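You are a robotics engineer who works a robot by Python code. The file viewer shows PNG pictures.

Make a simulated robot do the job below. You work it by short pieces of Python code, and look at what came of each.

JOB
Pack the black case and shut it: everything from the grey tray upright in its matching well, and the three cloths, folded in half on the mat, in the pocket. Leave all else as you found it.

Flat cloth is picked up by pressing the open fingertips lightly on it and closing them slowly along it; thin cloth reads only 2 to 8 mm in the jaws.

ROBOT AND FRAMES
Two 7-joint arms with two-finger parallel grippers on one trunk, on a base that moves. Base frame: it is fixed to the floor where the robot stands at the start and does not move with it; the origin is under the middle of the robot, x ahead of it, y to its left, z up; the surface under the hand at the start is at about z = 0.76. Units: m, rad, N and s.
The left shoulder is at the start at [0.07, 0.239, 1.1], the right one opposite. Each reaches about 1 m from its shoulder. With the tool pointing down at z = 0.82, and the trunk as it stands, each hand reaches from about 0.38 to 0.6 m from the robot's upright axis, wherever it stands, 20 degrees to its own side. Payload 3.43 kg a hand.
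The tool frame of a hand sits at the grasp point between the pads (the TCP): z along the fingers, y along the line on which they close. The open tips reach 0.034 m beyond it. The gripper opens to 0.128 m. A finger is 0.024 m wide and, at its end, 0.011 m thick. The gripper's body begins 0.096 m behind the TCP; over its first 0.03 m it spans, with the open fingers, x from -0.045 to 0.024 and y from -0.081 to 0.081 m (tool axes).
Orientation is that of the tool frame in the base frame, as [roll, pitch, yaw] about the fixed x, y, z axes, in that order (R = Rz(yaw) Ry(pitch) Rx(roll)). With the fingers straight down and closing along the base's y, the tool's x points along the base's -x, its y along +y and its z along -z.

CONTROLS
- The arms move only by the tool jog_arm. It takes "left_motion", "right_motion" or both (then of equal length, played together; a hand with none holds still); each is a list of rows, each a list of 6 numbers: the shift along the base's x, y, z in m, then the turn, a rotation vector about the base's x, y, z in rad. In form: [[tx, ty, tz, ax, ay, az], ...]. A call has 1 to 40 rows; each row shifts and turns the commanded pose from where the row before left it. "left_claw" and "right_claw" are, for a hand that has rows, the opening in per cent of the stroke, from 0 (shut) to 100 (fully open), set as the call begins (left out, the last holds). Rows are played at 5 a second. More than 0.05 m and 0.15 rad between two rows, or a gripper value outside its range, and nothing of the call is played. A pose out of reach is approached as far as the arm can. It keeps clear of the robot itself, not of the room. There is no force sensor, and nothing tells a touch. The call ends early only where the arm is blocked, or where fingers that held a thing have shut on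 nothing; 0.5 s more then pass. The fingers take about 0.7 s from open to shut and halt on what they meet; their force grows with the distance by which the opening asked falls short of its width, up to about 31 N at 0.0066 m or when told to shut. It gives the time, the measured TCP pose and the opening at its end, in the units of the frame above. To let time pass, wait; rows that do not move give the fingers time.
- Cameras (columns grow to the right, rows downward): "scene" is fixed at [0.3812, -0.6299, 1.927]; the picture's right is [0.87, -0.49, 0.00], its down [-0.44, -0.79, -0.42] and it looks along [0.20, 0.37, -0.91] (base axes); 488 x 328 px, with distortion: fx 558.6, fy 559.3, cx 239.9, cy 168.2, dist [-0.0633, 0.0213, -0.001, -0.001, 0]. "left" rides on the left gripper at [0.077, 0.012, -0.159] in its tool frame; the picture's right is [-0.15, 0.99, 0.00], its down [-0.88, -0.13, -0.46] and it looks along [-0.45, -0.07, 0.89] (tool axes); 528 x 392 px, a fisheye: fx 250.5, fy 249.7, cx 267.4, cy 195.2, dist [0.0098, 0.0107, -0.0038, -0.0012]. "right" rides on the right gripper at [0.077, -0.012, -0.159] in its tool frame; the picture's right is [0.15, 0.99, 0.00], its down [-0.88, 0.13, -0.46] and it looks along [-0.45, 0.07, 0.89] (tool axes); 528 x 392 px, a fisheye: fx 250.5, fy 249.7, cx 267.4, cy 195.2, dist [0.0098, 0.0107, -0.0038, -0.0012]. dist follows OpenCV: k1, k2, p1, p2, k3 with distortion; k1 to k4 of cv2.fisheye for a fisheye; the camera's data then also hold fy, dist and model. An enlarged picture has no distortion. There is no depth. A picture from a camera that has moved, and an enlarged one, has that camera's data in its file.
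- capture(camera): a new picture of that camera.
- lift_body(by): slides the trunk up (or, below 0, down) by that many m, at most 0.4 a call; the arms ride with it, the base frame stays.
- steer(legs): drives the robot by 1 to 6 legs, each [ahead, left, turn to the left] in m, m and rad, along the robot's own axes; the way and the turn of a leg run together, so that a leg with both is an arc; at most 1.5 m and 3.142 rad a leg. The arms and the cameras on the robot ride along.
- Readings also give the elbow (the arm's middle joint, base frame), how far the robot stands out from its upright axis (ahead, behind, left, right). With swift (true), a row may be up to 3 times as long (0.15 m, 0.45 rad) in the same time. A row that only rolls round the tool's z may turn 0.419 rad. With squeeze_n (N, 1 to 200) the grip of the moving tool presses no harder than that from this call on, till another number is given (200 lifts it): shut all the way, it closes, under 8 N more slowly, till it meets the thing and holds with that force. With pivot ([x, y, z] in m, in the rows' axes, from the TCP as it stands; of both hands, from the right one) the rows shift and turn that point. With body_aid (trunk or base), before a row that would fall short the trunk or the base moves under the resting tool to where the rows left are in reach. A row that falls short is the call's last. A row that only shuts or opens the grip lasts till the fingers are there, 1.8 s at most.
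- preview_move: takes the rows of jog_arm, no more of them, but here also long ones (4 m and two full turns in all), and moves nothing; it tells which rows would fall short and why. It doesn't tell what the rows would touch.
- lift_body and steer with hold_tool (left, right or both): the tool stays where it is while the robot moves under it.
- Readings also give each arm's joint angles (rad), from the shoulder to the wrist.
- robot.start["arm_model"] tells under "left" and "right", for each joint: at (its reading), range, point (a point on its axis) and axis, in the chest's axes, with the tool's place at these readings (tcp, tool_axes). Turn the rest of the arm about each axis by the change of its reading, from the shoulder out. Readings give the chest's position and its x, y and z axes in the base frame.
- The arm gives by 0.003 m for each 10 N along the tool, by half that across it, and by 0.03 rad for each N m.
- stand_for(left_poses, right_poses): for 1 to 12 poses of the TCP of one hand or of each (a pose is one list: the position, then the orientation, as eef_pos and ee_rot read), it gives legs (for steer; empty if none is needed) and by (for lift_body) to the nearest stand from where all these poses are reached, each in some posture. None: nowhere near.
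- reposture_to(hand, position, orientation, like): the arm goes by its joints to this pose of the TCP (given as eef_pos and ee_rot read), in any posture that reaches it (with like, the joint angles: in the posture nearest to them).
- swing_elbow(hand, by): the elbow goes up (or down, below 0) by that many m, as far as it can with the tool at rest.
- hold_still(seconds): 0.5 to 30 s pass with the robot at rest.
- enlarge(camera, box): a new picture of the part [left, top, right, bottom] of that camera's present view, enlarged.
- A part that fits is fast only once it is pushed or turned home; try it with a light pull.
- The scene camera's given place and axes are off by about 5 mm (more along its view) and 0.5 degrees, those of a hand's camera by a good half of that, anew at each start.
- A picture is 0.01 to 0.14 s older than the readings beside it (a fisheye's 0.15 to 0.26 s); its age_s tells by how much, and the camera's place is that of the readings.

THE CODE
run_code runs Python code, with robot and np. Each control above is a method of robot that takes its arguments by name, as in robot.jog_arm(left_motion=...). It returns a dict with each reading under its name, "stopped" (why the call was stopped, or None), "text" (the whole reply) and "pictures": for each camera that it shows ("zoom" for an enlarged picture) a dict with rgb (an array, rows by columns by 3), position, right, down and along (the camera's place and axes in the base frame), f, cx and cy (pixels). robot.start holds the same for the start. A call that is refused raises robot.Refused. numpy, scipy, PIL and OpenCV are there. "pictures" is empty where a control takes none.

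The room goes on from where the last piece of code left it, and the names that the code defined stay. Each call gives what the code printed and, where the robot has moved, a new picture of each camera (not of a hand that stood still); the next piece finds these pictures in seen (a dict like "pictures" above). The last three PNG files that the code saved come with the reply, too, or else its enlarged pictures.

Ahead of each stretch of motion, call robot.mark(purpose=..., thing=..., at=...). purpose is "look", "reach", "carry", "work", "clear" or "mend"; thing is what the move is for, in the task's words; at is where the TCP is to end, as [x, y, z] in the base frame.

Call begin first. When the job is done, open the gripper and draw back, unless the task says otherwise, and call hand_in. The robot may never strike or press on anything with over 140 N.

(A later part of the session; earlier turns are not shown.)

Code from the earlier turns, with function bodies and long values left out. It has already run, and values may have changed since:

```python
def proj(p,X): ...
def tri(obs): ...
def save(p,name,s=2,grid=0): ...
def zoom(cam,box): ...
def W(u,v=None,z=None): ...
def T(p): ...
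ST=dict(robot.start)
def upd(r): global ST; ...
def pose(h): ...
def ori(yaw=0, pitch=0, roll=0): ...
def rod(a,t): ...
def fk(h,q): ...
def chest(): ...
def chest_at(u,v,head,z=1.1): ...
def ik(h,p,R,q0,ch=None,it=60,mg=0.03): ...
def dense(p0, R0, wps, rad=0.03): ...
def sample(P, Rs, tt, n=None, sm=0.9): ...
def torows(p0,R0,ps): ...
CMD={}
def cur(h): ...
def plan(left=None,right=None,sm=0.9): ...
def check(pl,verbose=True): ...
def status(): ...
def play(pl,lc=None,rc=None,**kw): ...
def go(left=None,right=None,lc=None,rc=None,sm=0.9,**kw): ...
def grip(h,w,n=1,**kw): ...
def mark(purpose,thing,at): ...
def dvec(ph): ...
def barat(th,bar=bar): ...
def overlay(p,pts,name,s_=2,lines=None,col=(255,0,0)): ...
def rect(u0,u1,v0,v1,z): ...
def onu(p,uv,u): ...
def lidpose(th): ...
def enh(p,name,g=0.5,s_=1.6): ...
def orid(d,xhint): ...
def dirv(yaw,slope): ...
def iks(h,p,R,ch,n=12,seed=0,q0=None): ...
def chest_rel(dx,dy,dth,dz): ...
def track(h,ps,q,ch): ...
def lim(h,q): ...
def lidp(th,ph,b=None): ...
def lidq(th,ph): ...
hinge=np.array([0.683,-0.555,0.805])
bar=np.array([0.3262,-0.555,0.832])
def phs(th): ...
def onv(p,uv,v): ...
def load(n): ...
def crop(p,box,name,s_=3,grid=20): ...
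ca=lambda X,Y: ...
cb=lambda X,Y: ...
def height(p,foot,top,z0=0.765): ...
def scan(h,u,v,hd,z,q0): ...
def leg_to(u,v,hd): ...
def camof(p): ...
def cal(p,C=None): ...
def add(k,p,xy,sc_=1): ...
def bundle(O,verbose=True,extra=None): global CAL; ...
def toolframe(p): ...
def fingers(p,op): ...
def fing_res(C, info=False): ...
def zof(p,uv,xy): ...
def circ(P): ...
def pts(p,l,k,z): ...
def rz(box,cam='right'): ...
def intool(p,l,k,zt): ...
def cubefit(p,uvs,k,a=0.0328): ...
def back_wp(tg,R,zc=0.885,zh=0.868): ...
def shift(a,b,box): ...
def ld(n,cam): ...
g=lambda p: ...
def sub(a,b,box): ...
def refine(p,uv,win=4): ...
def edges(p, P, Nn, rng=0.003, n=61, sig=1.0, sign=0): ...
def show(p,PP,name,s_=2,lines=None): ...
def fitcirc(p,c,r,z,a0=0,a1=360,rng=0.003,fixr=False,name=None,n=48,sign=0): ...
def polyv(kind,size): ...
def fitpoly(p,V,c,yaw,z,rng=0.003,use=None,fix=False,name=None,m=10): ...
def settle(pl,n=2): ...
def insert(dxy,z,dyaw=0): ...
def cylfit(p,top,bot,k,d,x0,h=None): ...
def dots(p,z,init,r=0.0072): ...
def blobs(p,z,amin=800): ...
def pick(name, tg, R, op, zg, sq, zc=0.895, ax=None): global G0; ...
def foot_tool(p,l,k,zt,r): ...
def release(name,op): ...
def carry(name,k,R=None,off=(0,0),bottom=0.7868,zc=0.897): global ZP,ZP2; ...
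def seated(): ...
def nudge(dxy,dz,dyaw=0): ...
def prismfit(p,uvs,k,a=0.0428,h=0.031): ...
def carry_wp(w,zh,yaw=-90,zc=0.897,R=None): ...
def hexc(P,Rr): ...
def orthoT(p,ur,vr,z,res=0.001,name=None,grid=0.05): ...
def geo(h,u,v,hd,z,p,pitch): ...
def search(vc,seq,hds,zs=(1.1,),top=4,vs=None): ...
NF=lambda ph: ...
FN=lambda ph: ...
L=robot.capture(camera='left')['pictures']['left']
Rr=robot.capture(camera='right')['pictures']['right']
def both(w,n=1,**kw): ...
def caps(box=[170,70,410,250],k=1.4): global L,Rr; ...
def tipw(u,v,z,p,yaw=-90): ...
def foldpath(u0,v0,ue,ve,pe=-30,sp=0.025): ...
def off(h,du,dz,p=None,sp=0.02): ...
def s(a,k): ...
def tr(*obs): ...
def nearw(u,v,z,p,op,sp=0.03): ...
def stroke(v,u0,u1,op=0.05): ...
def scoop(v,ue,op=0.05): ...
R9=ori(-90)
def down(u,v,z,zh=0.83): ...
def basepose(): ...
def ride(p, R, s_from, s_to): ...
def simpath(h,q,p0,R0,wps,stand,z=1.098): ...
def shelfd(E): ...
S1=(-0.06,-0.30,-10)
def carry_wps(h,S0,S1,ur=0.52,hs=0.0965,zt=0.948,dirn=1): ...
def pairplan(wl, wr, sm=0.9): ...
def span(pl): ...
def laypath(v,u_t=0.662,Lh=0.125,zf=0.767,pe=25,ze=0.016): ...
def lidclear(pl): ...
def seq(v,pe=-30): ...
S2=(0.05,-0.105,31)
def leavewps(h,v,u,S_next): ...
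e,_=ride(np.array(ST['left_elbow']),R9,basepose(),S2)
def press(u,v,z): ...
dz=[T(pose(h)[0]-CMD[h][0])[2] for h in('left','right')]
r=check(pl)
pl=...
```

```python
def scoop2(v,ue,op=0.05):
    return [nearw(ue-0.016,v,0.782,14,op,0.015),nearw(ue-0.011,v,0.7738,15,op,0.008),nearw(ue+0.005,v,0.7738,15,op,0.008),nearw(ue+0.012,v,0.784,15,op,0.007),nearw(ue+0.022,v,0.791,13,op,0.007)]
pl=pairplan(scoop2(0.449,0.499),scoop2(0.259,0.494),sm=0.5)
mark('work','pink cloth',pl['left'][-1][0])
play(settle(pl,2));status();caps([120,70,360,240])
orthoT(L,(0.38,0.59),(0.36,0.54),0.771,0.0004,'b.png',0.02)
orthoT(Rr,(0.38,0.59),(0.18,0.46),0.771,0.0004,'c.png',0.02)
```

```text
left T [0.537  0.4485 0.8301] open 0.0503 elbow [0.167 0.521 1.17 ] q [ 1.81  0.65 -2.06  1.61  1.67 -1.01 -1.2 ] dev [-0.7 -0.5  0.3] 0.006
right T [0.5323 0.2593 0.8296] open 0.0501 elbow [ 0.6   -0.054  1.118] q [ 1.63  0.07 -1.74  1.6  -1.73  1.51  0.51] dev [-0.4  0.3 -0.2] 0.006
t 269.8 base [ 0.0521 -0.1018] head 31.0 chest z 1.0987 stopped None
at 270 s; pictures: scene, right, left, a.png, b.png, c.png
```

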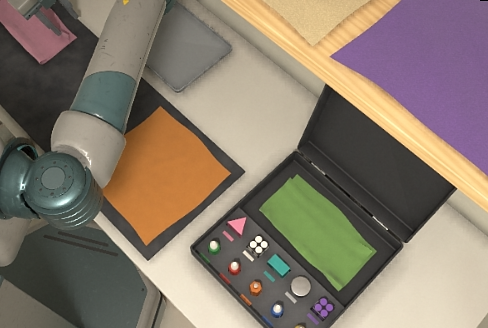

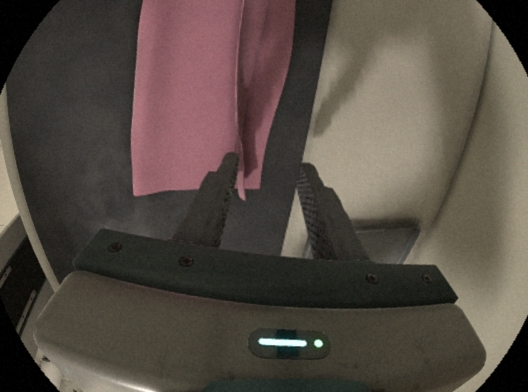

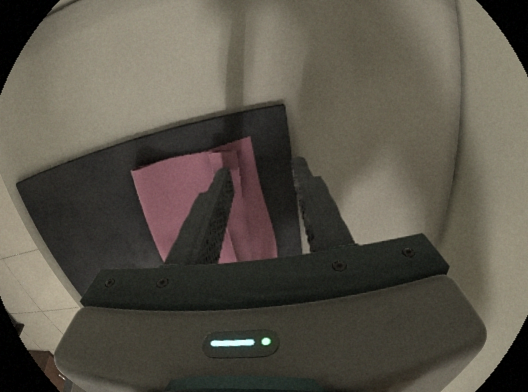

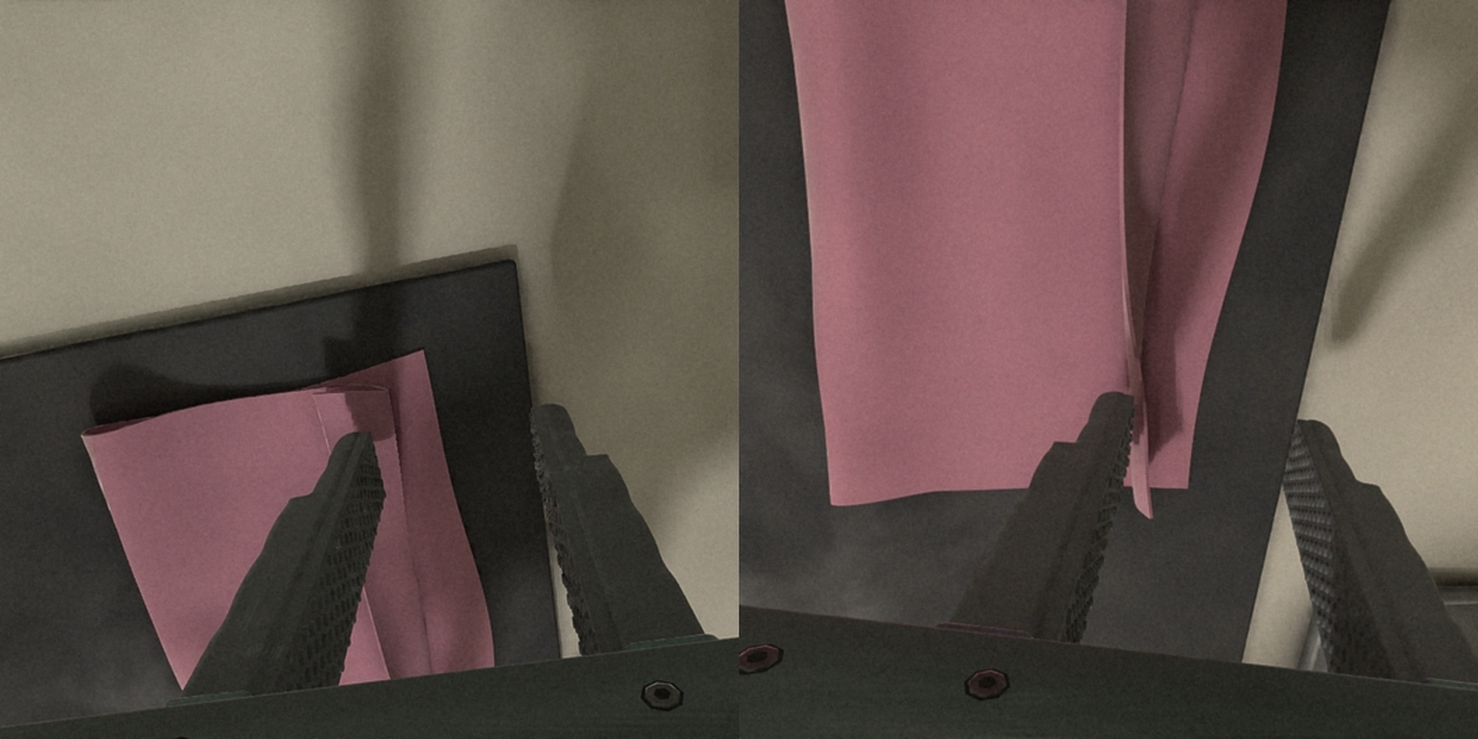

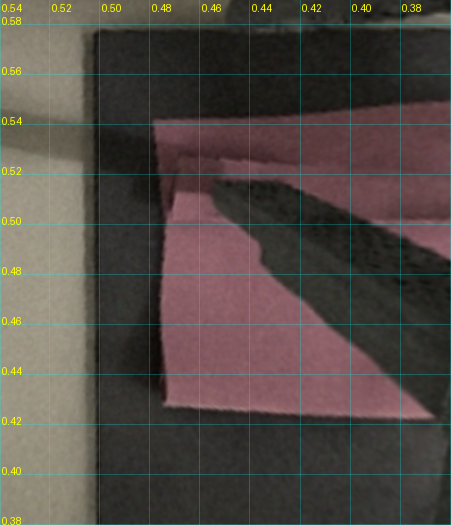

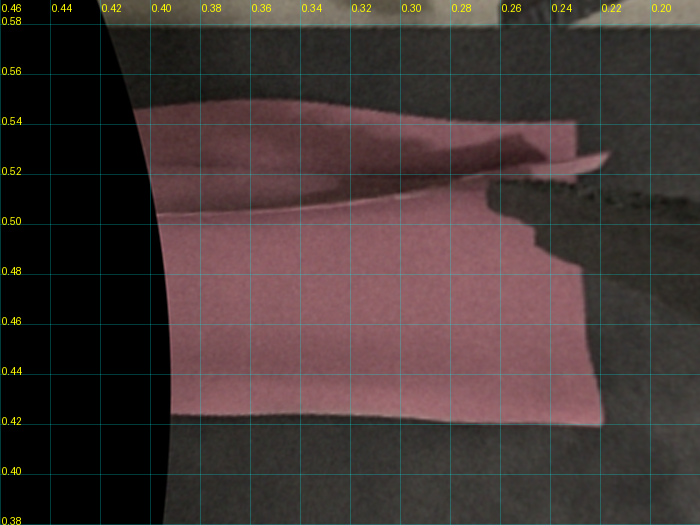

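```python
pl=plan(right=[nearw(0.530,0.262,0.788,13,0.05,0.008),nearw(0.541,0.266,0.780,13,0.05,0.008)],sm=0.5)
mark('work','pink cloth',pl['right'][-1][0])
play(settle(pl,2));status();caps([120,70,360,240])
```

```text
left T [0.537  0.4485 0.8302] open 0.0503 elbow [0.167 0.521 1.17 ] q [ 1.81  0.65 -2.06  1.61  1.67 -1.01 -1.19] dev [-0.7 -0.5  0.4] 0.006
right T [0.5569 0.2658 0.8193] open 0.0501 elbow [ 0.601 -0.055  1.11 ] q [ 1.61  0.08 -1.75  1.53 -1.74  1.49  0.44] dev [-0.8 -0.2  0.5] 0.006
t 271.2 base [ 0.0521 -0.1018] head 31.0 chest z 1.0987 stopped None
at 271 s; pictures: scene, right, a.png
```

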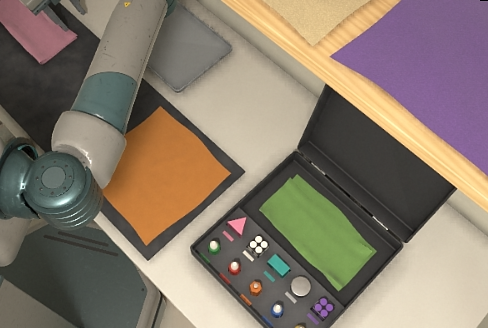

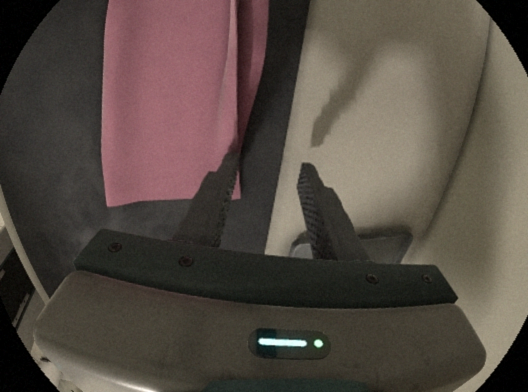

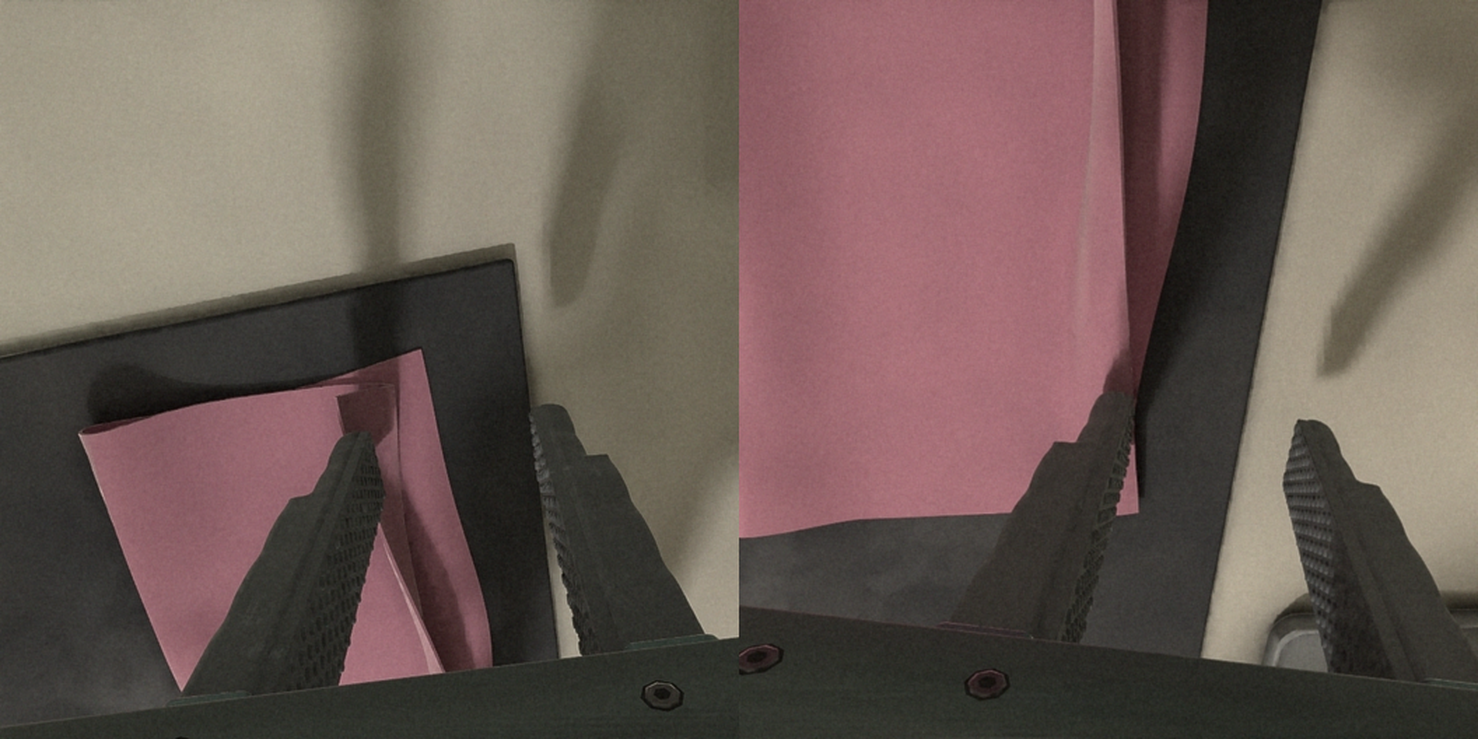

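```python
pl=plan(left=[nearw(0.516,0.449,0.806,12,0.05,0.012),nearw(0.492,0.449,0.806,12,0.05,0.015)],sm=0.5)
mark('clear','pink cloth',pl['left'][-1][0])
play(settle(pl,3));status();caps([120,70,360,240])
```

```text
left T [0.5088 0.4487 0.8444] open 0.0503 elbow [0.144 0.53  1.179] q [ 1.85  0.71 -2.06  1.69  1.67 -1.05 -1.18] dev [-0.6 -0.3 -0.1] 0.006
right T [0.557  0.2659 0.8192] open 0.0501 elbow [ 0.601 -0.055  1.11 ] q [ 1.61  0.08 -1.75  1.53 -1.74  1.49  0.44] dev [-0.7 -0.1  0.4] 0.006
t 272.7 base [ 0.0521 -0.1018] head 31.0 chest z 1.0987 stopped None
at 273 s; pictures: scene, left, a.png
```

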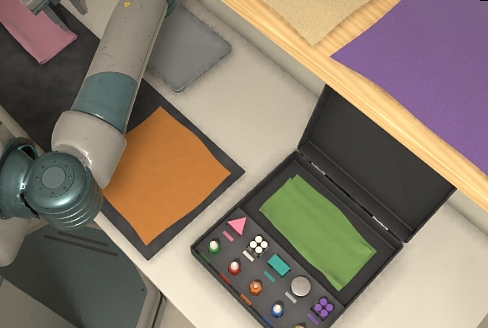

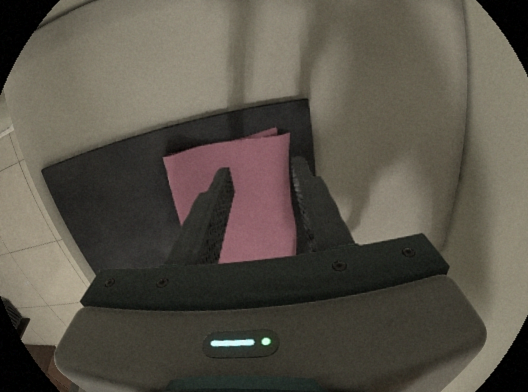

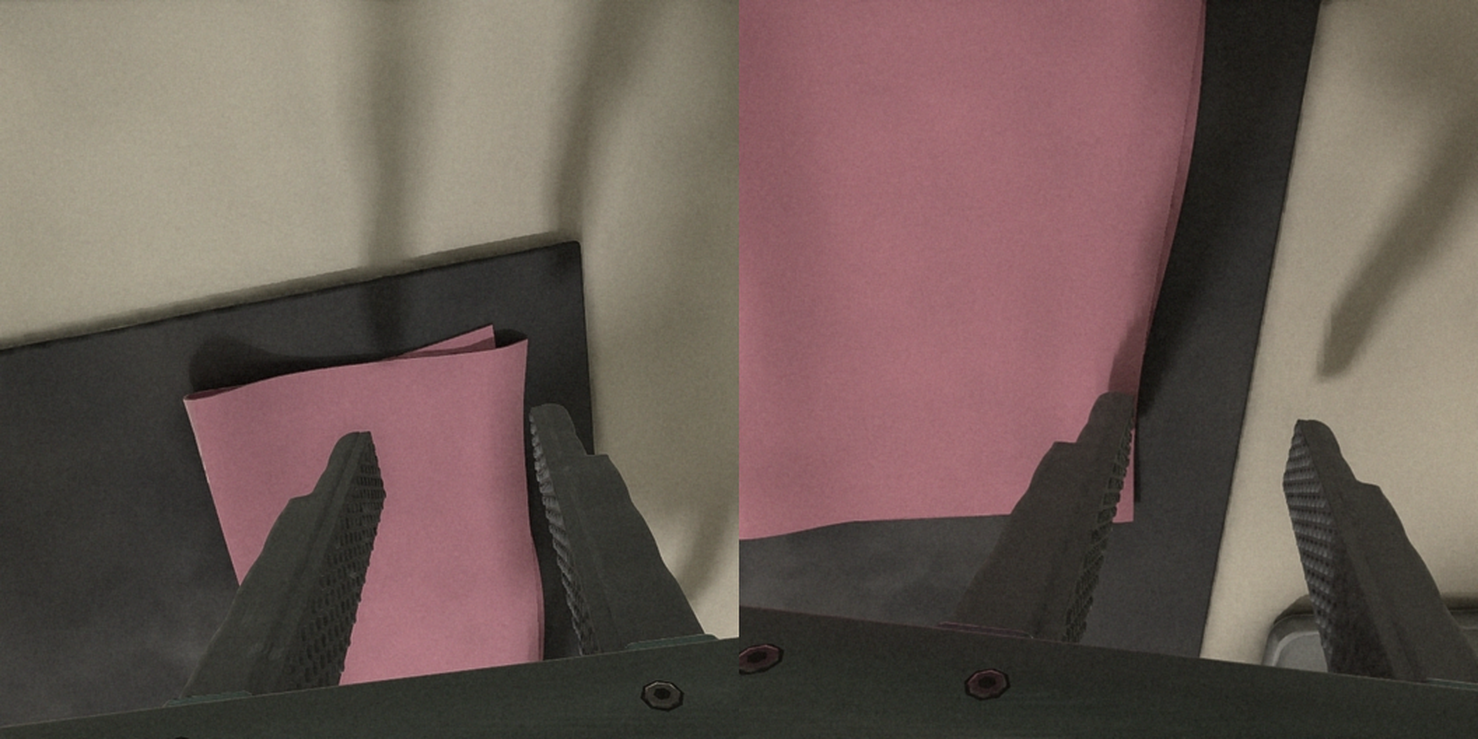

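```python
orthoT(L,(0.38,0.59),(0.36,0.54),0.773,0.0004,'b.png',0.02)
orthoT(Rr,(0.38,0.59),(0.18,0.46),0.773,0.0004,'c.png',0.02)
```

```text
at 273 s; pictures: b.png, c.png
```

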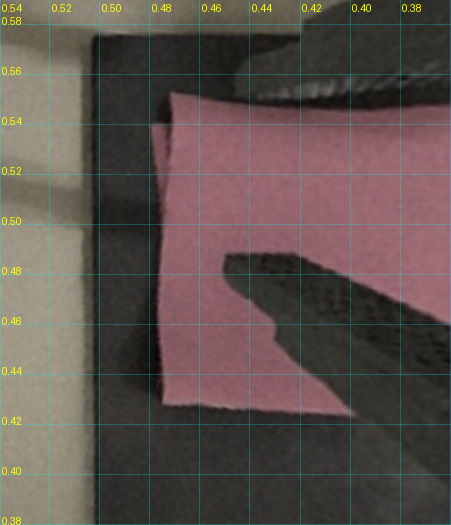

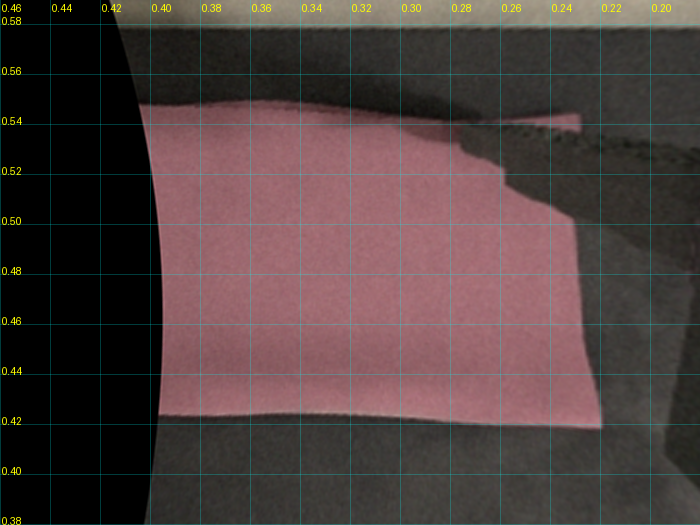

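```python
def tofold(h,u,v,z):
    p0,R0=cur(h)
    return [(p0+W(-0.01,0,0.012),R0,0.02),(W(u+0.006,v,0.832),R9,0.035),(W(u,v,z+0.007),R9,0.015),(W(u,v,z),R9,0.005)]
pl=pairplan(tofold('left',0.437,0.445,0.8016),tofold('right',0.430,0.252,0.8013),sm=0.6)
mark('reach','pink cloth',pl['left'][-1][0])
play(pl,lc=0.033,rc=0.033);status()
dz=[T(pose(h)[0]-CMD[h][0])[2] for h in('left','right')]
if min(dz)>0.0006 and max(dz)<0.003:
    mark('work','pink cloth',pl['left'][-1][0])
    pl={h:[(cur(h)[0]+W(0.001*k,0,0),cur(h)[1]) for k in (2,4,5,5,5)] for h in('left','right')}
    play(pl,lc=0,rc=0,squeeze_n=9);status()
caps([190,90,400,230])
orthoT(L,(0.38,0.59),(0.36,0.54),0.771,0.0004,'b.png',0.02)
orthoT(Rr,(0.38,0.59),(0.18,0.46),0.771,0.0004,'c.png',0.02)
```

```text
left T [0.4364 0.4442 0.8027] open 0.0332 elbow [0.135 0.535 1.172] q [ 1.84  0.73 -2.14  1.76  1.71 -1.15 -1.17] dev [-0.6 -0.8  1.1] 0.006
right T [0.4292 0.2521 0.8026] open 0.0332 elbow [ 0.593 -0.042  1.083] q [ 1.54  0.04 -1.69  1.69 -1.62  1.45  0.62] dev [-0.8  0.1  1.3] 0.002
t 275.0 base [ 0.0521 -0.1018] head 31.0 chest z 1.0983 stopped None
left T [0.4422 0.4446 0.8026] open 0.0125 elbow [0.139 0.532 1.171] q [ 1.84  0.72 -2.13  1.74  1.71 -1.16 -1.17] dev [ 0.2 -0.4  1. ] 0.005
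right T [0.4349 0.2523 0.8027] open 0.0125 elbow [ 0.595 -0.044  1.083] q [ 1.54  0.05 -1.69  1.68 -1.62  1.45  0.61] dev [-0.1  0.3  1.4] 0.003
t 276.5 base [ 0.0522 -0.1018] head 31.0 chest z 1.0982 stopped None
at 277 s; pictures: scene, right, left, a.png, b.png, c.png
```

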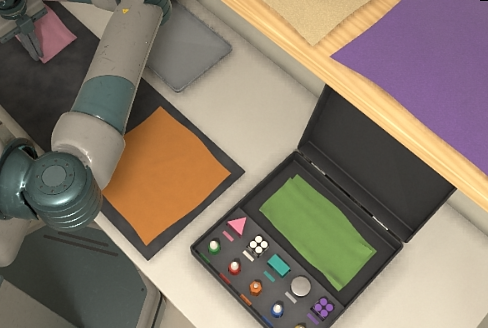

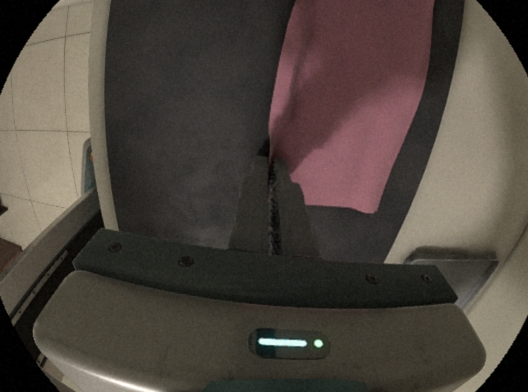

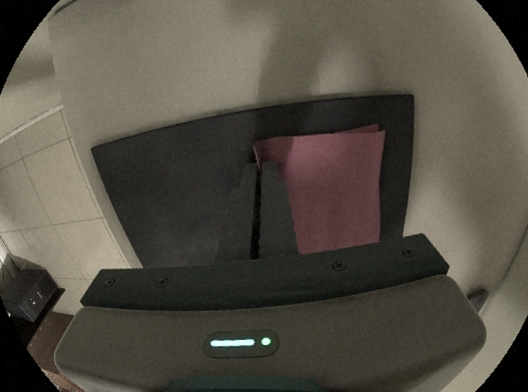

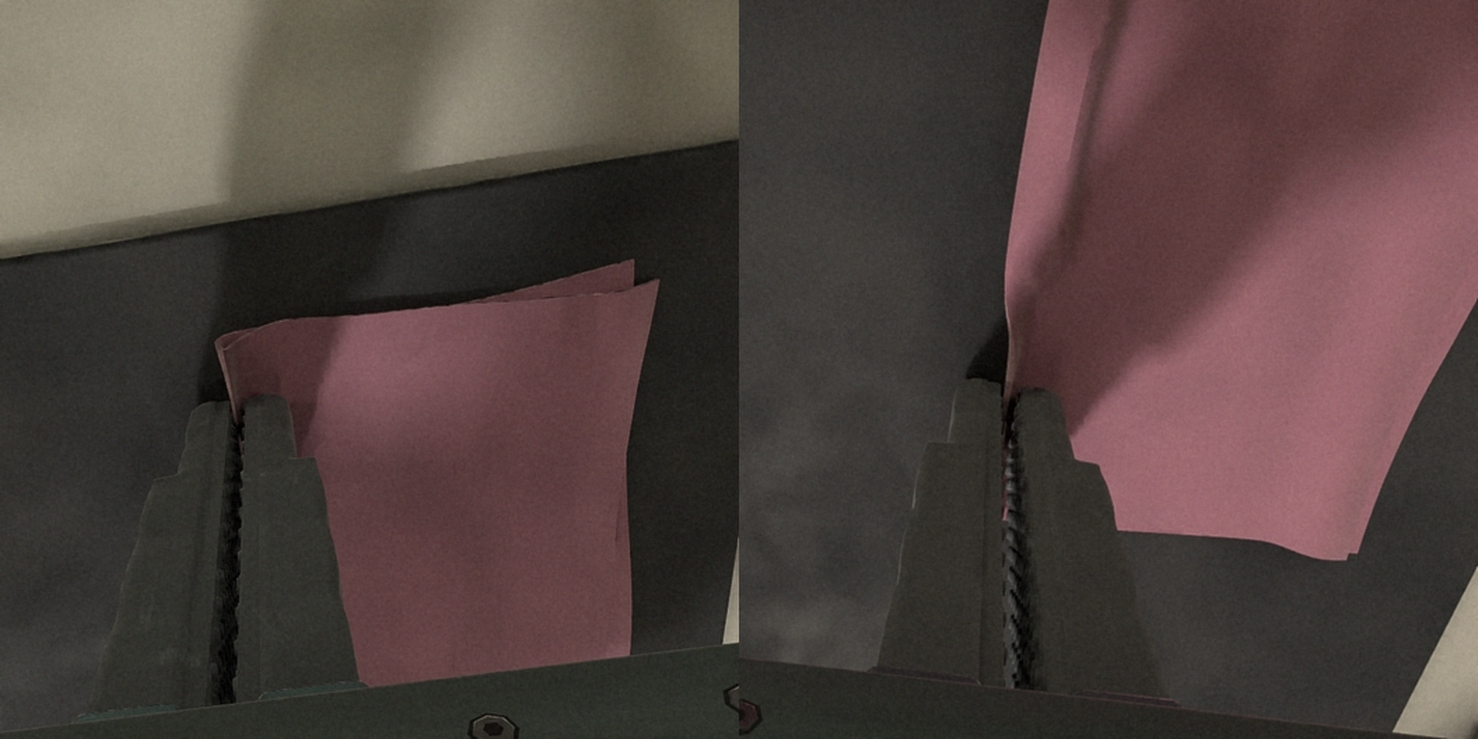

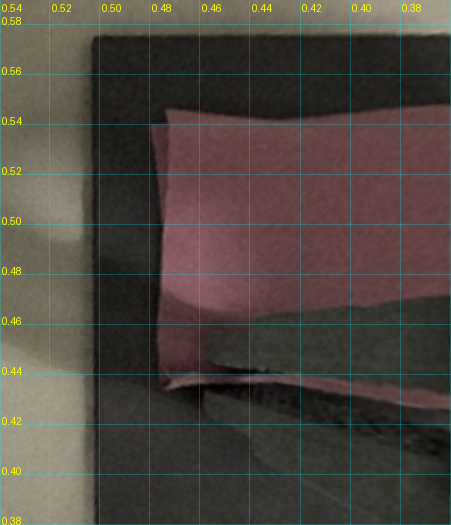

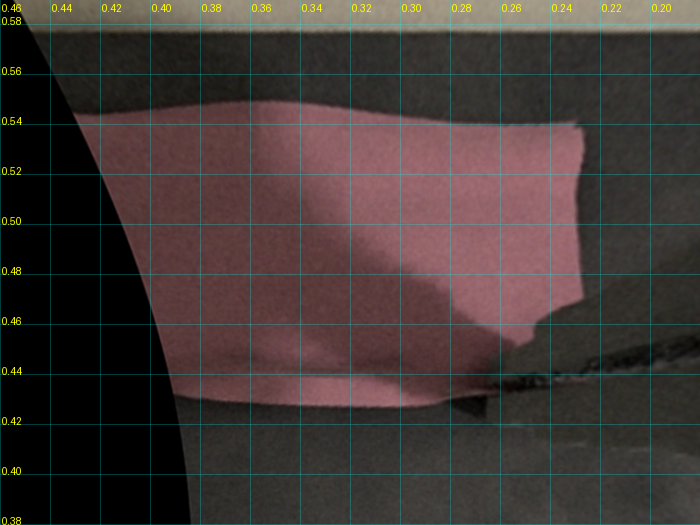

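```python
S0=basepose()
pl=pairplan(carry_wps('left',S0,S1,ur=0.50),carry_wps('right',S0,S1,ur=0.50))
pl={h:[cur(h)]+ps for h,ps in pl.items()}
print(span(pl));r=check(pl)
if 'every row is in reach' in r['text']:
    mark('carry','pink cloth',W(0.53,-0.464,0.815))
    play(settle(pl,1),lc=0,rc=0,squeeze_n=16);status();caps([150,60,390,240])
    c=zoom('scene',[20,0,220,130]);save(c,'c.png',2)
```

```text
[0.1931 0.1931 0.1931 0.1931 0.1931 0.1931 0.1925 0.1896 0.1856 0.1825 0.1805 0.1796 0.1799 0.1814 0.1841 0.1878 0.1914 0.193 ]
left 18 rows; ikerr 0.0001 q [ 2.16  0.05 -2.    1.71  1.87 -1.19  0.12] elbow end [0.304 0.321 1.323] max [0.304 0.535 1.323] wrist max [0.529 0.445 1.209]
right 18 rows; ikerr 0.0002 q [ 1.77  0.87 -1.53  1.94 -1.59  1.54 -0.67] elbow end [ 0.641 -0.384  1.16 ] max [ 0.655 -0.043  1.166] wrist max [0.656 0.252 1.209]
every row is in reach
left T [0.575  0.1365 0.9811] open 0.0022 elbow [0.3   0.323 1.328] q [ 2.16  0.07 -2.    1.73  1.86 -1.18  0.13] dev [-0.5  0.3  0.3] 0.007
right T [ 0.7025 -0.0096  0.9804] open 0.0024 elbow [ 0.643 -0.385  1.16 ] q [ 1.77  0.87 -1.52  1.95 -1.59  1.55 -0.66] dev [ 0.4 -0.1 -0.4] 0.002
t 282.3 base [ 0.0521 -0.1018] head 31.0 chest z 1.0987 stopped None
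at 283 s; pictures: scene, right, left, a.png, c.png
```

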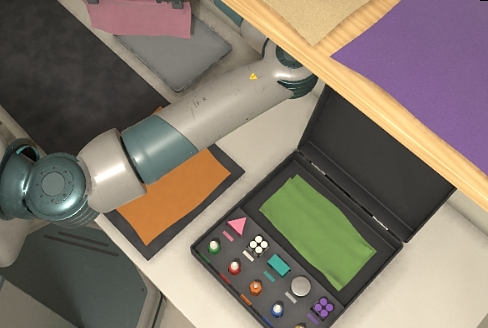

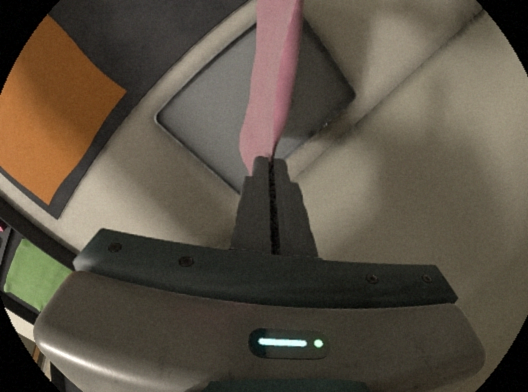

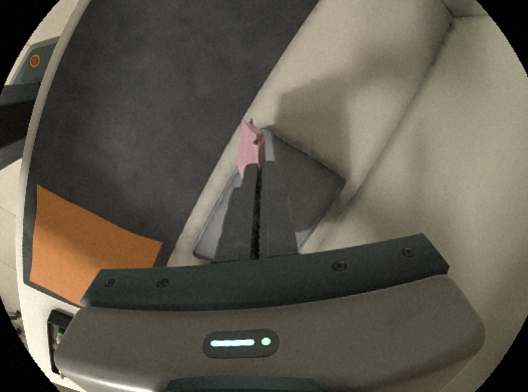

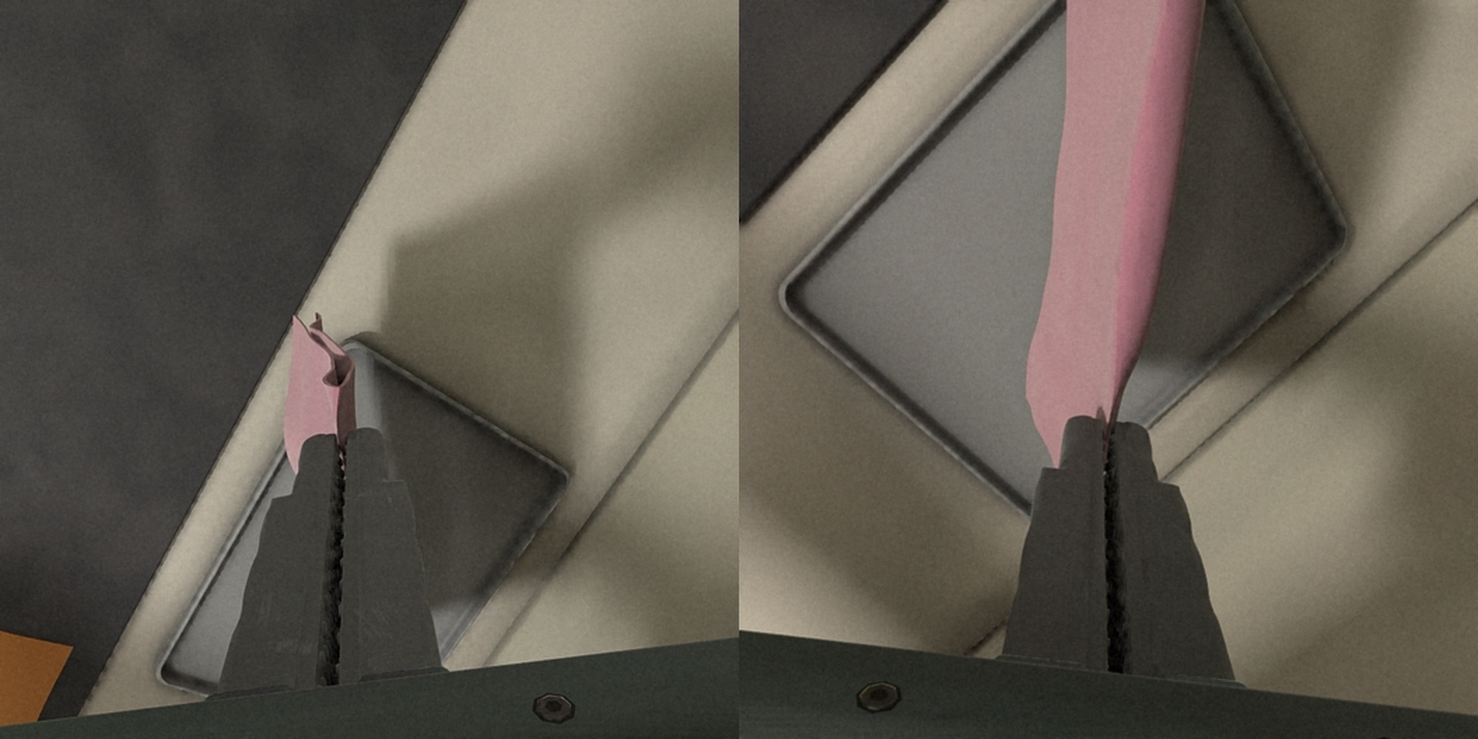

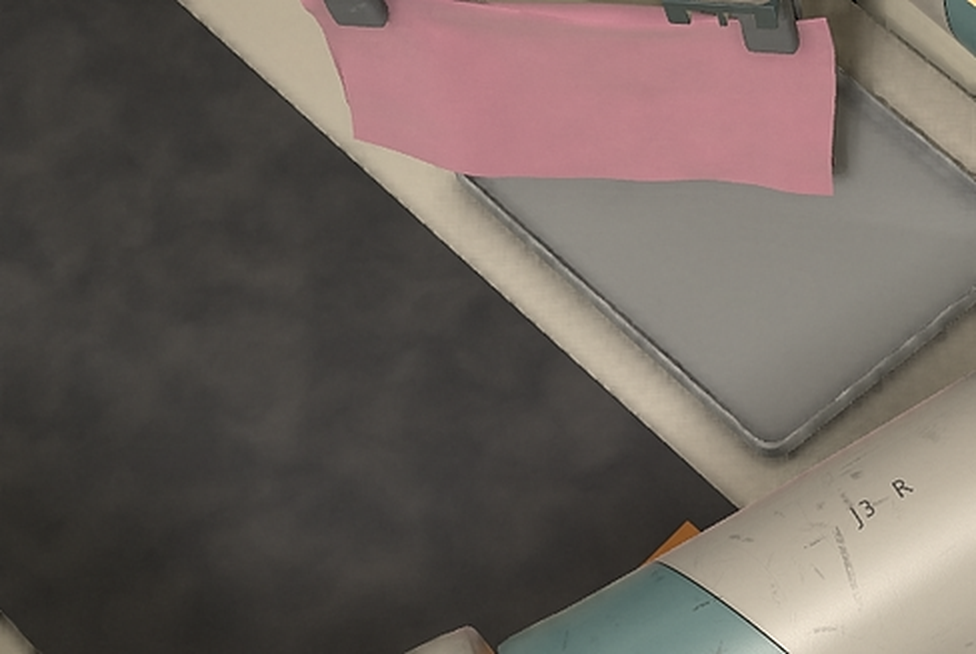

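```python
a=rz([150,60,390,240],'left');b=rz([150,60,390,240],'right')
X,e=tri([(cal(a),s((294,316),1.4)),(cal(c),s((355,138),2))]);print('left corner',T(X),e)
X2,e=tri([(cal(b),s((1058-739,468),1.4)),(cal(c),s((832,195),2))]);print('right corner',T(X2),e)
for h in('left','right'):
    p,R=pose(h);print(h,'tip',T(p+R.apply([0,0,0.034])))
if min(X[2],X2[2])>0.815:
    mark('carry','pink cloth',W(0.53,-0.464,0.815))
    upd(robot.steer(legs=[leg_to(*S1)]));CMD.clear();status();caps([100,20,440,260])
```

```text
left corner [0.5644 0.1711 0.8401] [0.0001399456712871238, 0.00013994567128708523]
right corner [ 0.7256 -0.0306  0.8573] [0.018416855923576968, 0.01841685592357695]
left tip [0.5817 0.1421 0.9482]
right tip [ 0.709  -0.0038  0.9475]
left T [ 0.4912 -0.4672  0.9811] open 0.0022 elbow [ 0.406 -0.147  1.328] q [ 2.16  0.06 -2.    1.73  1.86 -1.18  0.13] dev  
right T [ 0.491  -0.6604  0.9809] open 0.0024 elbow [ 0.2   -0.903  1.16 ] q [ 1.77  0.87 -1.52  1.96 -1.59  1.55 -0.66] dev  
t 285.6 base [-0.0638 -0.302 ] head -10.3 chest z 1.0988 stopped None
at 287 s; pictures: scene, right, left, a.png
```

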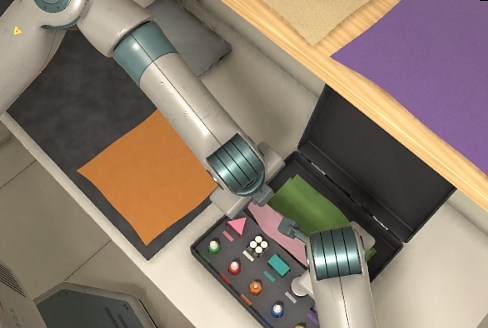

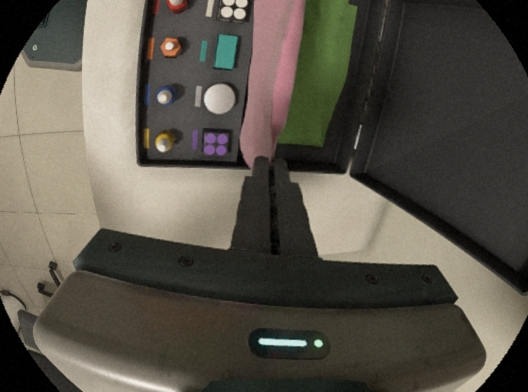

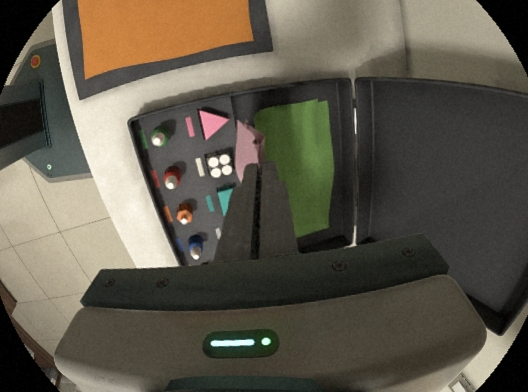

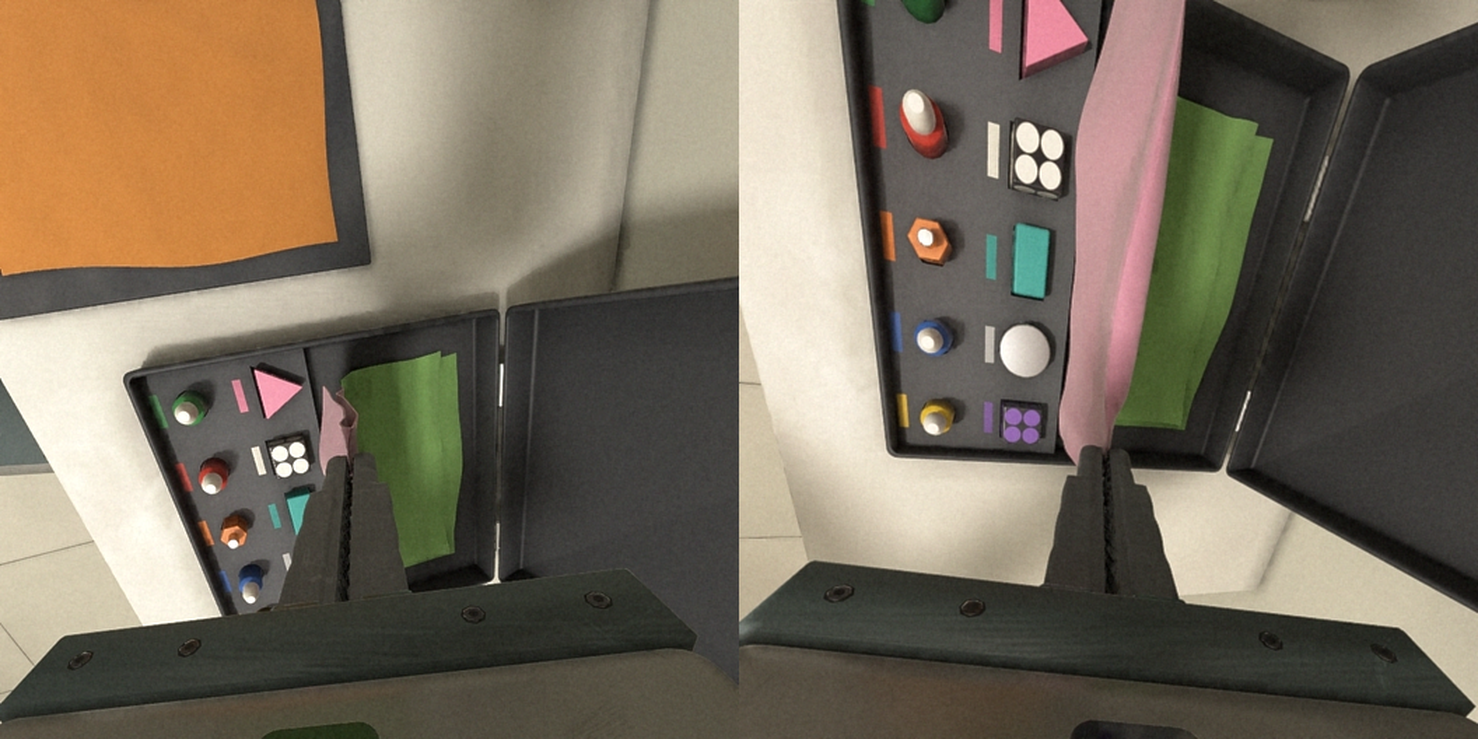

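```python
pl=pairplan(laypath(-0.463,0.664,0.112,0.769,25,0.019),laypath(-0.656,0.664,0.112,0.769,25,0.019))
r=check(pl);print(lidclear(pl))
if 'every row is in reach' in r['text']:
    mark('carry','pink cloth',pl['left'][-1][0])
    play(settle(pl,1));status();caps([170,70,420,240])
    orthoT(L,(0.48,0.72),(-0.56,-0.38),0.774,0.0004,'b.png',0.02)
    orthoT(Rr,(0.48,0.72),(-0.74,-0.42),0.774,0.0004,'c.png',0.02)
```

```text
left 18 rows; ikerr 0.0002 q [ 1.95 -0.04 -2.24  1.71  1.42 -1.    0.41] elbow end [ 0.44  -0.193  1.237] max [ 0.444 -0.15   1.321] wrist max [ 0.569 -0.463  1.207]
right 18 rows; ikerr 0.0001 q [ 1.49  0.85 -1.64  1.93 -2.03  1.21 -0.58] elbow end [ 0.212 -0.899  1.071] max [ 0.283 -0.836  1.157] wrist max [ 0.569 -0.656  1.207]
every row is in reach
0.03490610713512051
left T [ 0.5438 -0.4622  0.8183] open 0.0022 elbow [ 0.44  -0.191  1.239] q [ 1.95 -0.04 -2.23  1.73  1.41 -1.    0.42] dev [ 0.1  0.8 -0.5] 0.004
right T [ 0.5438 -0.6559  0.8183] open 0.0024 elbow [ 0.211 -0.9    1.071] q [ 1.48  0.85 -1.63  1.94 -2.04  1.22 -0.57] dev [ 0.1  0.1 -0.5] 0.004
t 291.6 base [-0.0638 -0.302 ] head -10.3 chest z 1.0991 stopped None
at 292 s; pictures: scene, right, left, a.png, b.png, c.png
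```

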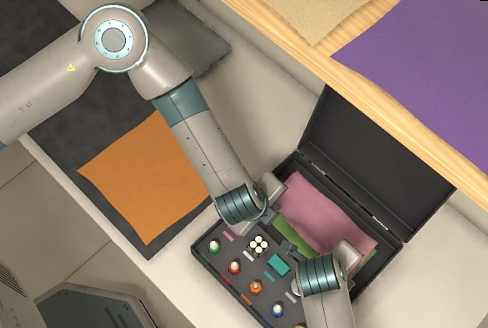

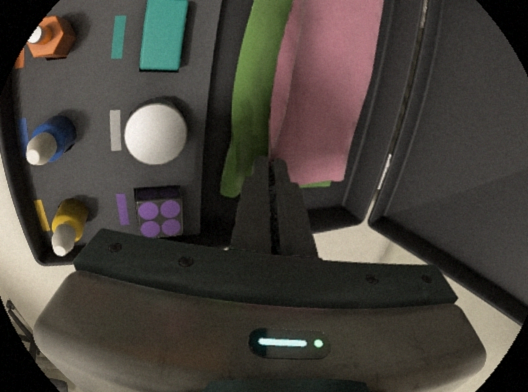

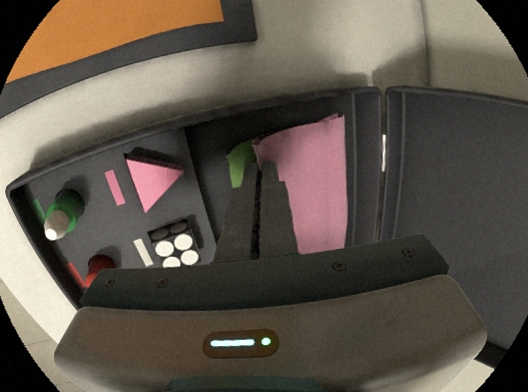

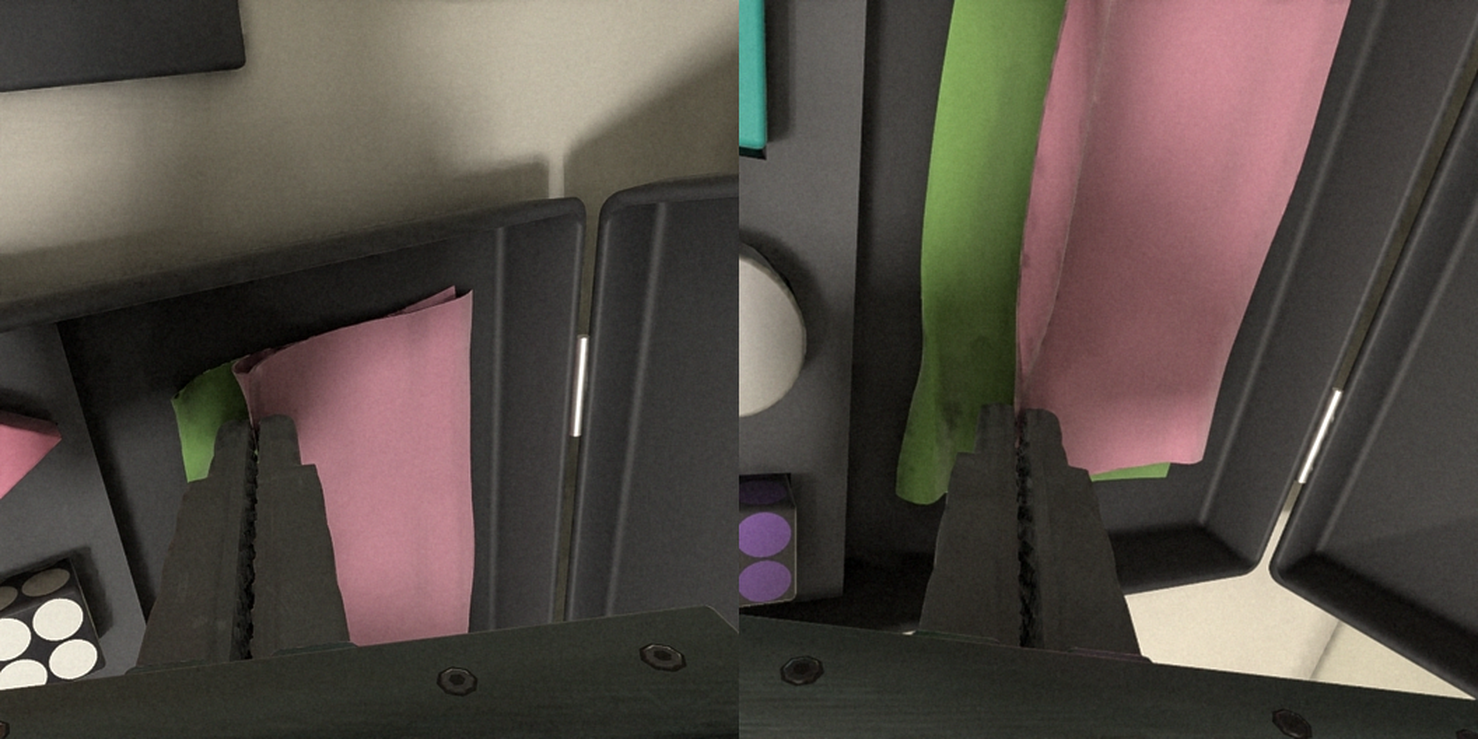

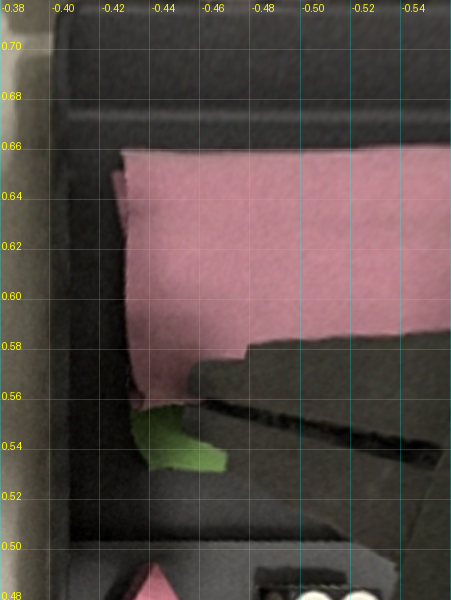

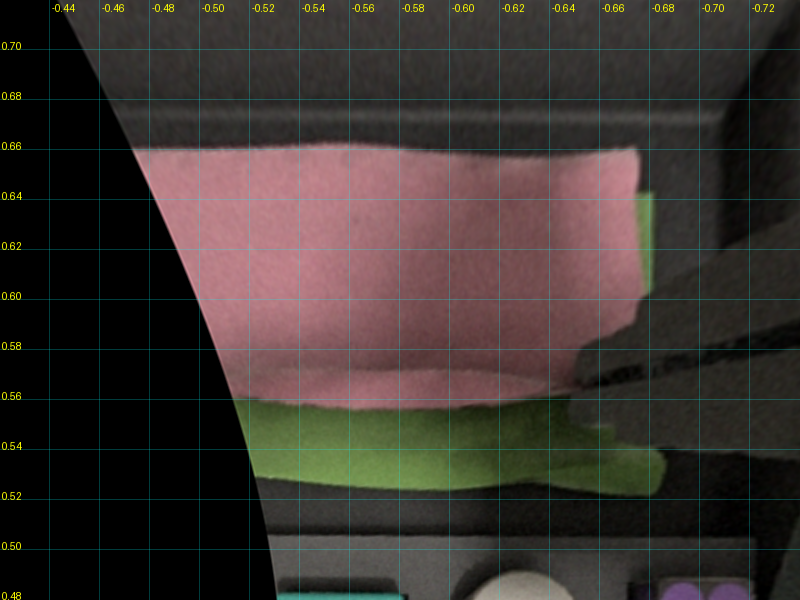

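```python
Sc=basepose()
for h,v in(('left',-0.10),('right',-0.299)):
    p0,R0=cur(h)
    w=[(p0+W(0.01,0,0.09),ori(-90,10)),(W(0.34,v,0.89),R9)]+seq(v,-30)+[tipw(0.52,-0.56+(0.0965 if h=='left' else -0.0965),0.948,15)]
    q,e1,m1,E1,W1,ps=simpath(h,ST[h+'_joint angles'],p0,R0,w,Sc)
    print(h,'err %.4f mg %.2f shelf %.3f'%(e1,m1,shelfd(E1)),'elb max',E1.max(0).round(2),'min',E1.min(0).round(2),q.round(2))
```

```text
left err 0.0206 mg 0.03 shelf 0.126 elb max [0.44 0.2  1.34] min [ 0.34 -0.18  1.19] [ 2.21  0.02 -2.12  1.65  1.97 -1.09  0.02]
right err 0.0001 mg 0.21 shelf 0.275 elb max [ 0.39 -0.54  1.17] min [ 0.21 -0.89  1.06] [ 1.79  0.83 -1.58  1.86 -1.58  1.5  -0.71]
at 292 s; pictures: none, as the robot has not moved
```

```python
print(hinge,bar)
for S3 in [(-0.064,-0.302,-3),(-0.064,-0.302,0),(-0.064,-0.302,3),(-0.08,-0.30,-3),(-0.08,-0.33,0)]:
  print(S3)
  for h,v in(('left',-0.10),('right',-0.299)):
    p0,R0=cur(h);vp=-0.56+(0.0965 if h=='left' else -0.0965)
    pa,Ra=ride(W(0.334,v,0.895),R9,S3,Sc)
    q,e0,m0,E0,W0,ps=simpath(h,ST[h+'_joint angles'],p0,R0,[(p0+W(0.01,0,0.09),ori(-90,10)),(pa,Ra)],Sc)
    q,e1,m1,E1,W1,ps=simpath(h,q,W(0.334,v,0.895),R9,seq(v,-30),S3)
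    q,e2,m2,E2,W2,ps=simpath(h,q,*ps[-1],[tipw(0.55,(v+vp)/2,0.94,12)]+laypath(vp,0.66,0.112,0.772),S3)
    print('  ',h,'err %.4f %.4f %.4f mg %.2f %.2f %.2f shelf %.3f'%(e0,e1,e2,m0,m1,m2,min(shelfd(E1),shelfd(E2))),'elb max',E1.max(0).round(2),E2.max(0).round(2),q.round(2))
```

```text
[ 0.683 -0.555  0.805] [ 0.3262 -0.555   0.832 ]
(-0.064, -0.302, -3)
   left err 0.0001 0.0002 0.0002 mg 0.04 0.03 0.14 shelf 0.151 elb max [0.4  0.2  1.29] [0.4  0.15 1.33] [ 2.02 -0.26 -2.33  1.59  1.59 -0.83  0.3 ]
   right err 0.0002 0.0001 0.0002 mg 0.34 0.26 0.45 shelf 0.260 elb max [ 0.42 -0.57  1.16] [ 0.4  -0.64  1.18] [ 1.52  1.03 -1.7   2.02 -2.04  1.18 -0.53]
(-0.064, -0.302, 0)
   left err 0.0001 0.0002 0.0001 mg 0.07 0.07 0.09 shelf 0.161 elb max [0.39 0.2  1.29] [0.39 0.15 1.33] [ 2.01 -0.31 -2.31  1.54  1.62 -0.83  0.26]
   right err 0.0001 0.0000 0.0002 mg 0.30 0.27 0.45 shelf 0.257 elb max [ 0.43 -0.58  1.16] [ 0.42 -0.64  1.18] [ 1.52  1.11 -1.7   2.06 -2.05  1.19 -0.52]
(-0.064, -0.302, 3)
   left err 0.0001 0.0002 0.0001 mg 0.11 0.11 0.04 shelf 0.172 elb max [0.38 0.2  1.29] [0.38 0.14 1.32] [ 2.   -0.36 -2.29  1.49  1.64 -0.84  0.21]
   right err 0.0000 0.0000 0.0002 mg 0.27 0.26 0.42 shelf 0.254 elb max [ 0.44 -0.58  1.16] [ 0.43 -0.64  1.17] [ 1.52  1.19 -1.71  2.09 -2.06  1.19 -0.51]
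(-0.08, -0.3, -3)
   left err 0.0001 0.0002 0.0001 mg 0.08 0.08 0.14 shelf 0.164 elb max [0.39 0.2  1.29] [0.39 0.15 1.33] [ 2.   -0.26 -2.33  1.53  1.61 -0.83  0.25]
   right err 0.0001 0.0001 0.0002 mg 0.38 0.24 0.45 shelf 0.268 elb max [ 0.4  -0.56  1.16] [ 0.39 -0.63  1.18] [ 1.52  1.01 -1.7   1.96 -2.03  1.17 -0.56]
(-0.08, -0.33, 0)
   left err 0.0001 0.0001 0.0001 mg 0.12 0.11 0.15 shelf 0.175 elb max [0.37 0.2  1.28] [0.38 0.14 1.32] [ 2.01 -0.25 -2.33  1.56  1.58 -0.82  0.24]
   right err 0.0002 0.0001 0.0002 mg 0.40 0.25 0.45 shelf 0.259 elb max [ 0.41 -0.57  1.16] [ 0.41 -0.64  1.18] [ 1.53  1.03 -1.71  2.02 -2.05  1.2  -0.47]
at 292 s; pictures: none, as the robot has not moved
```

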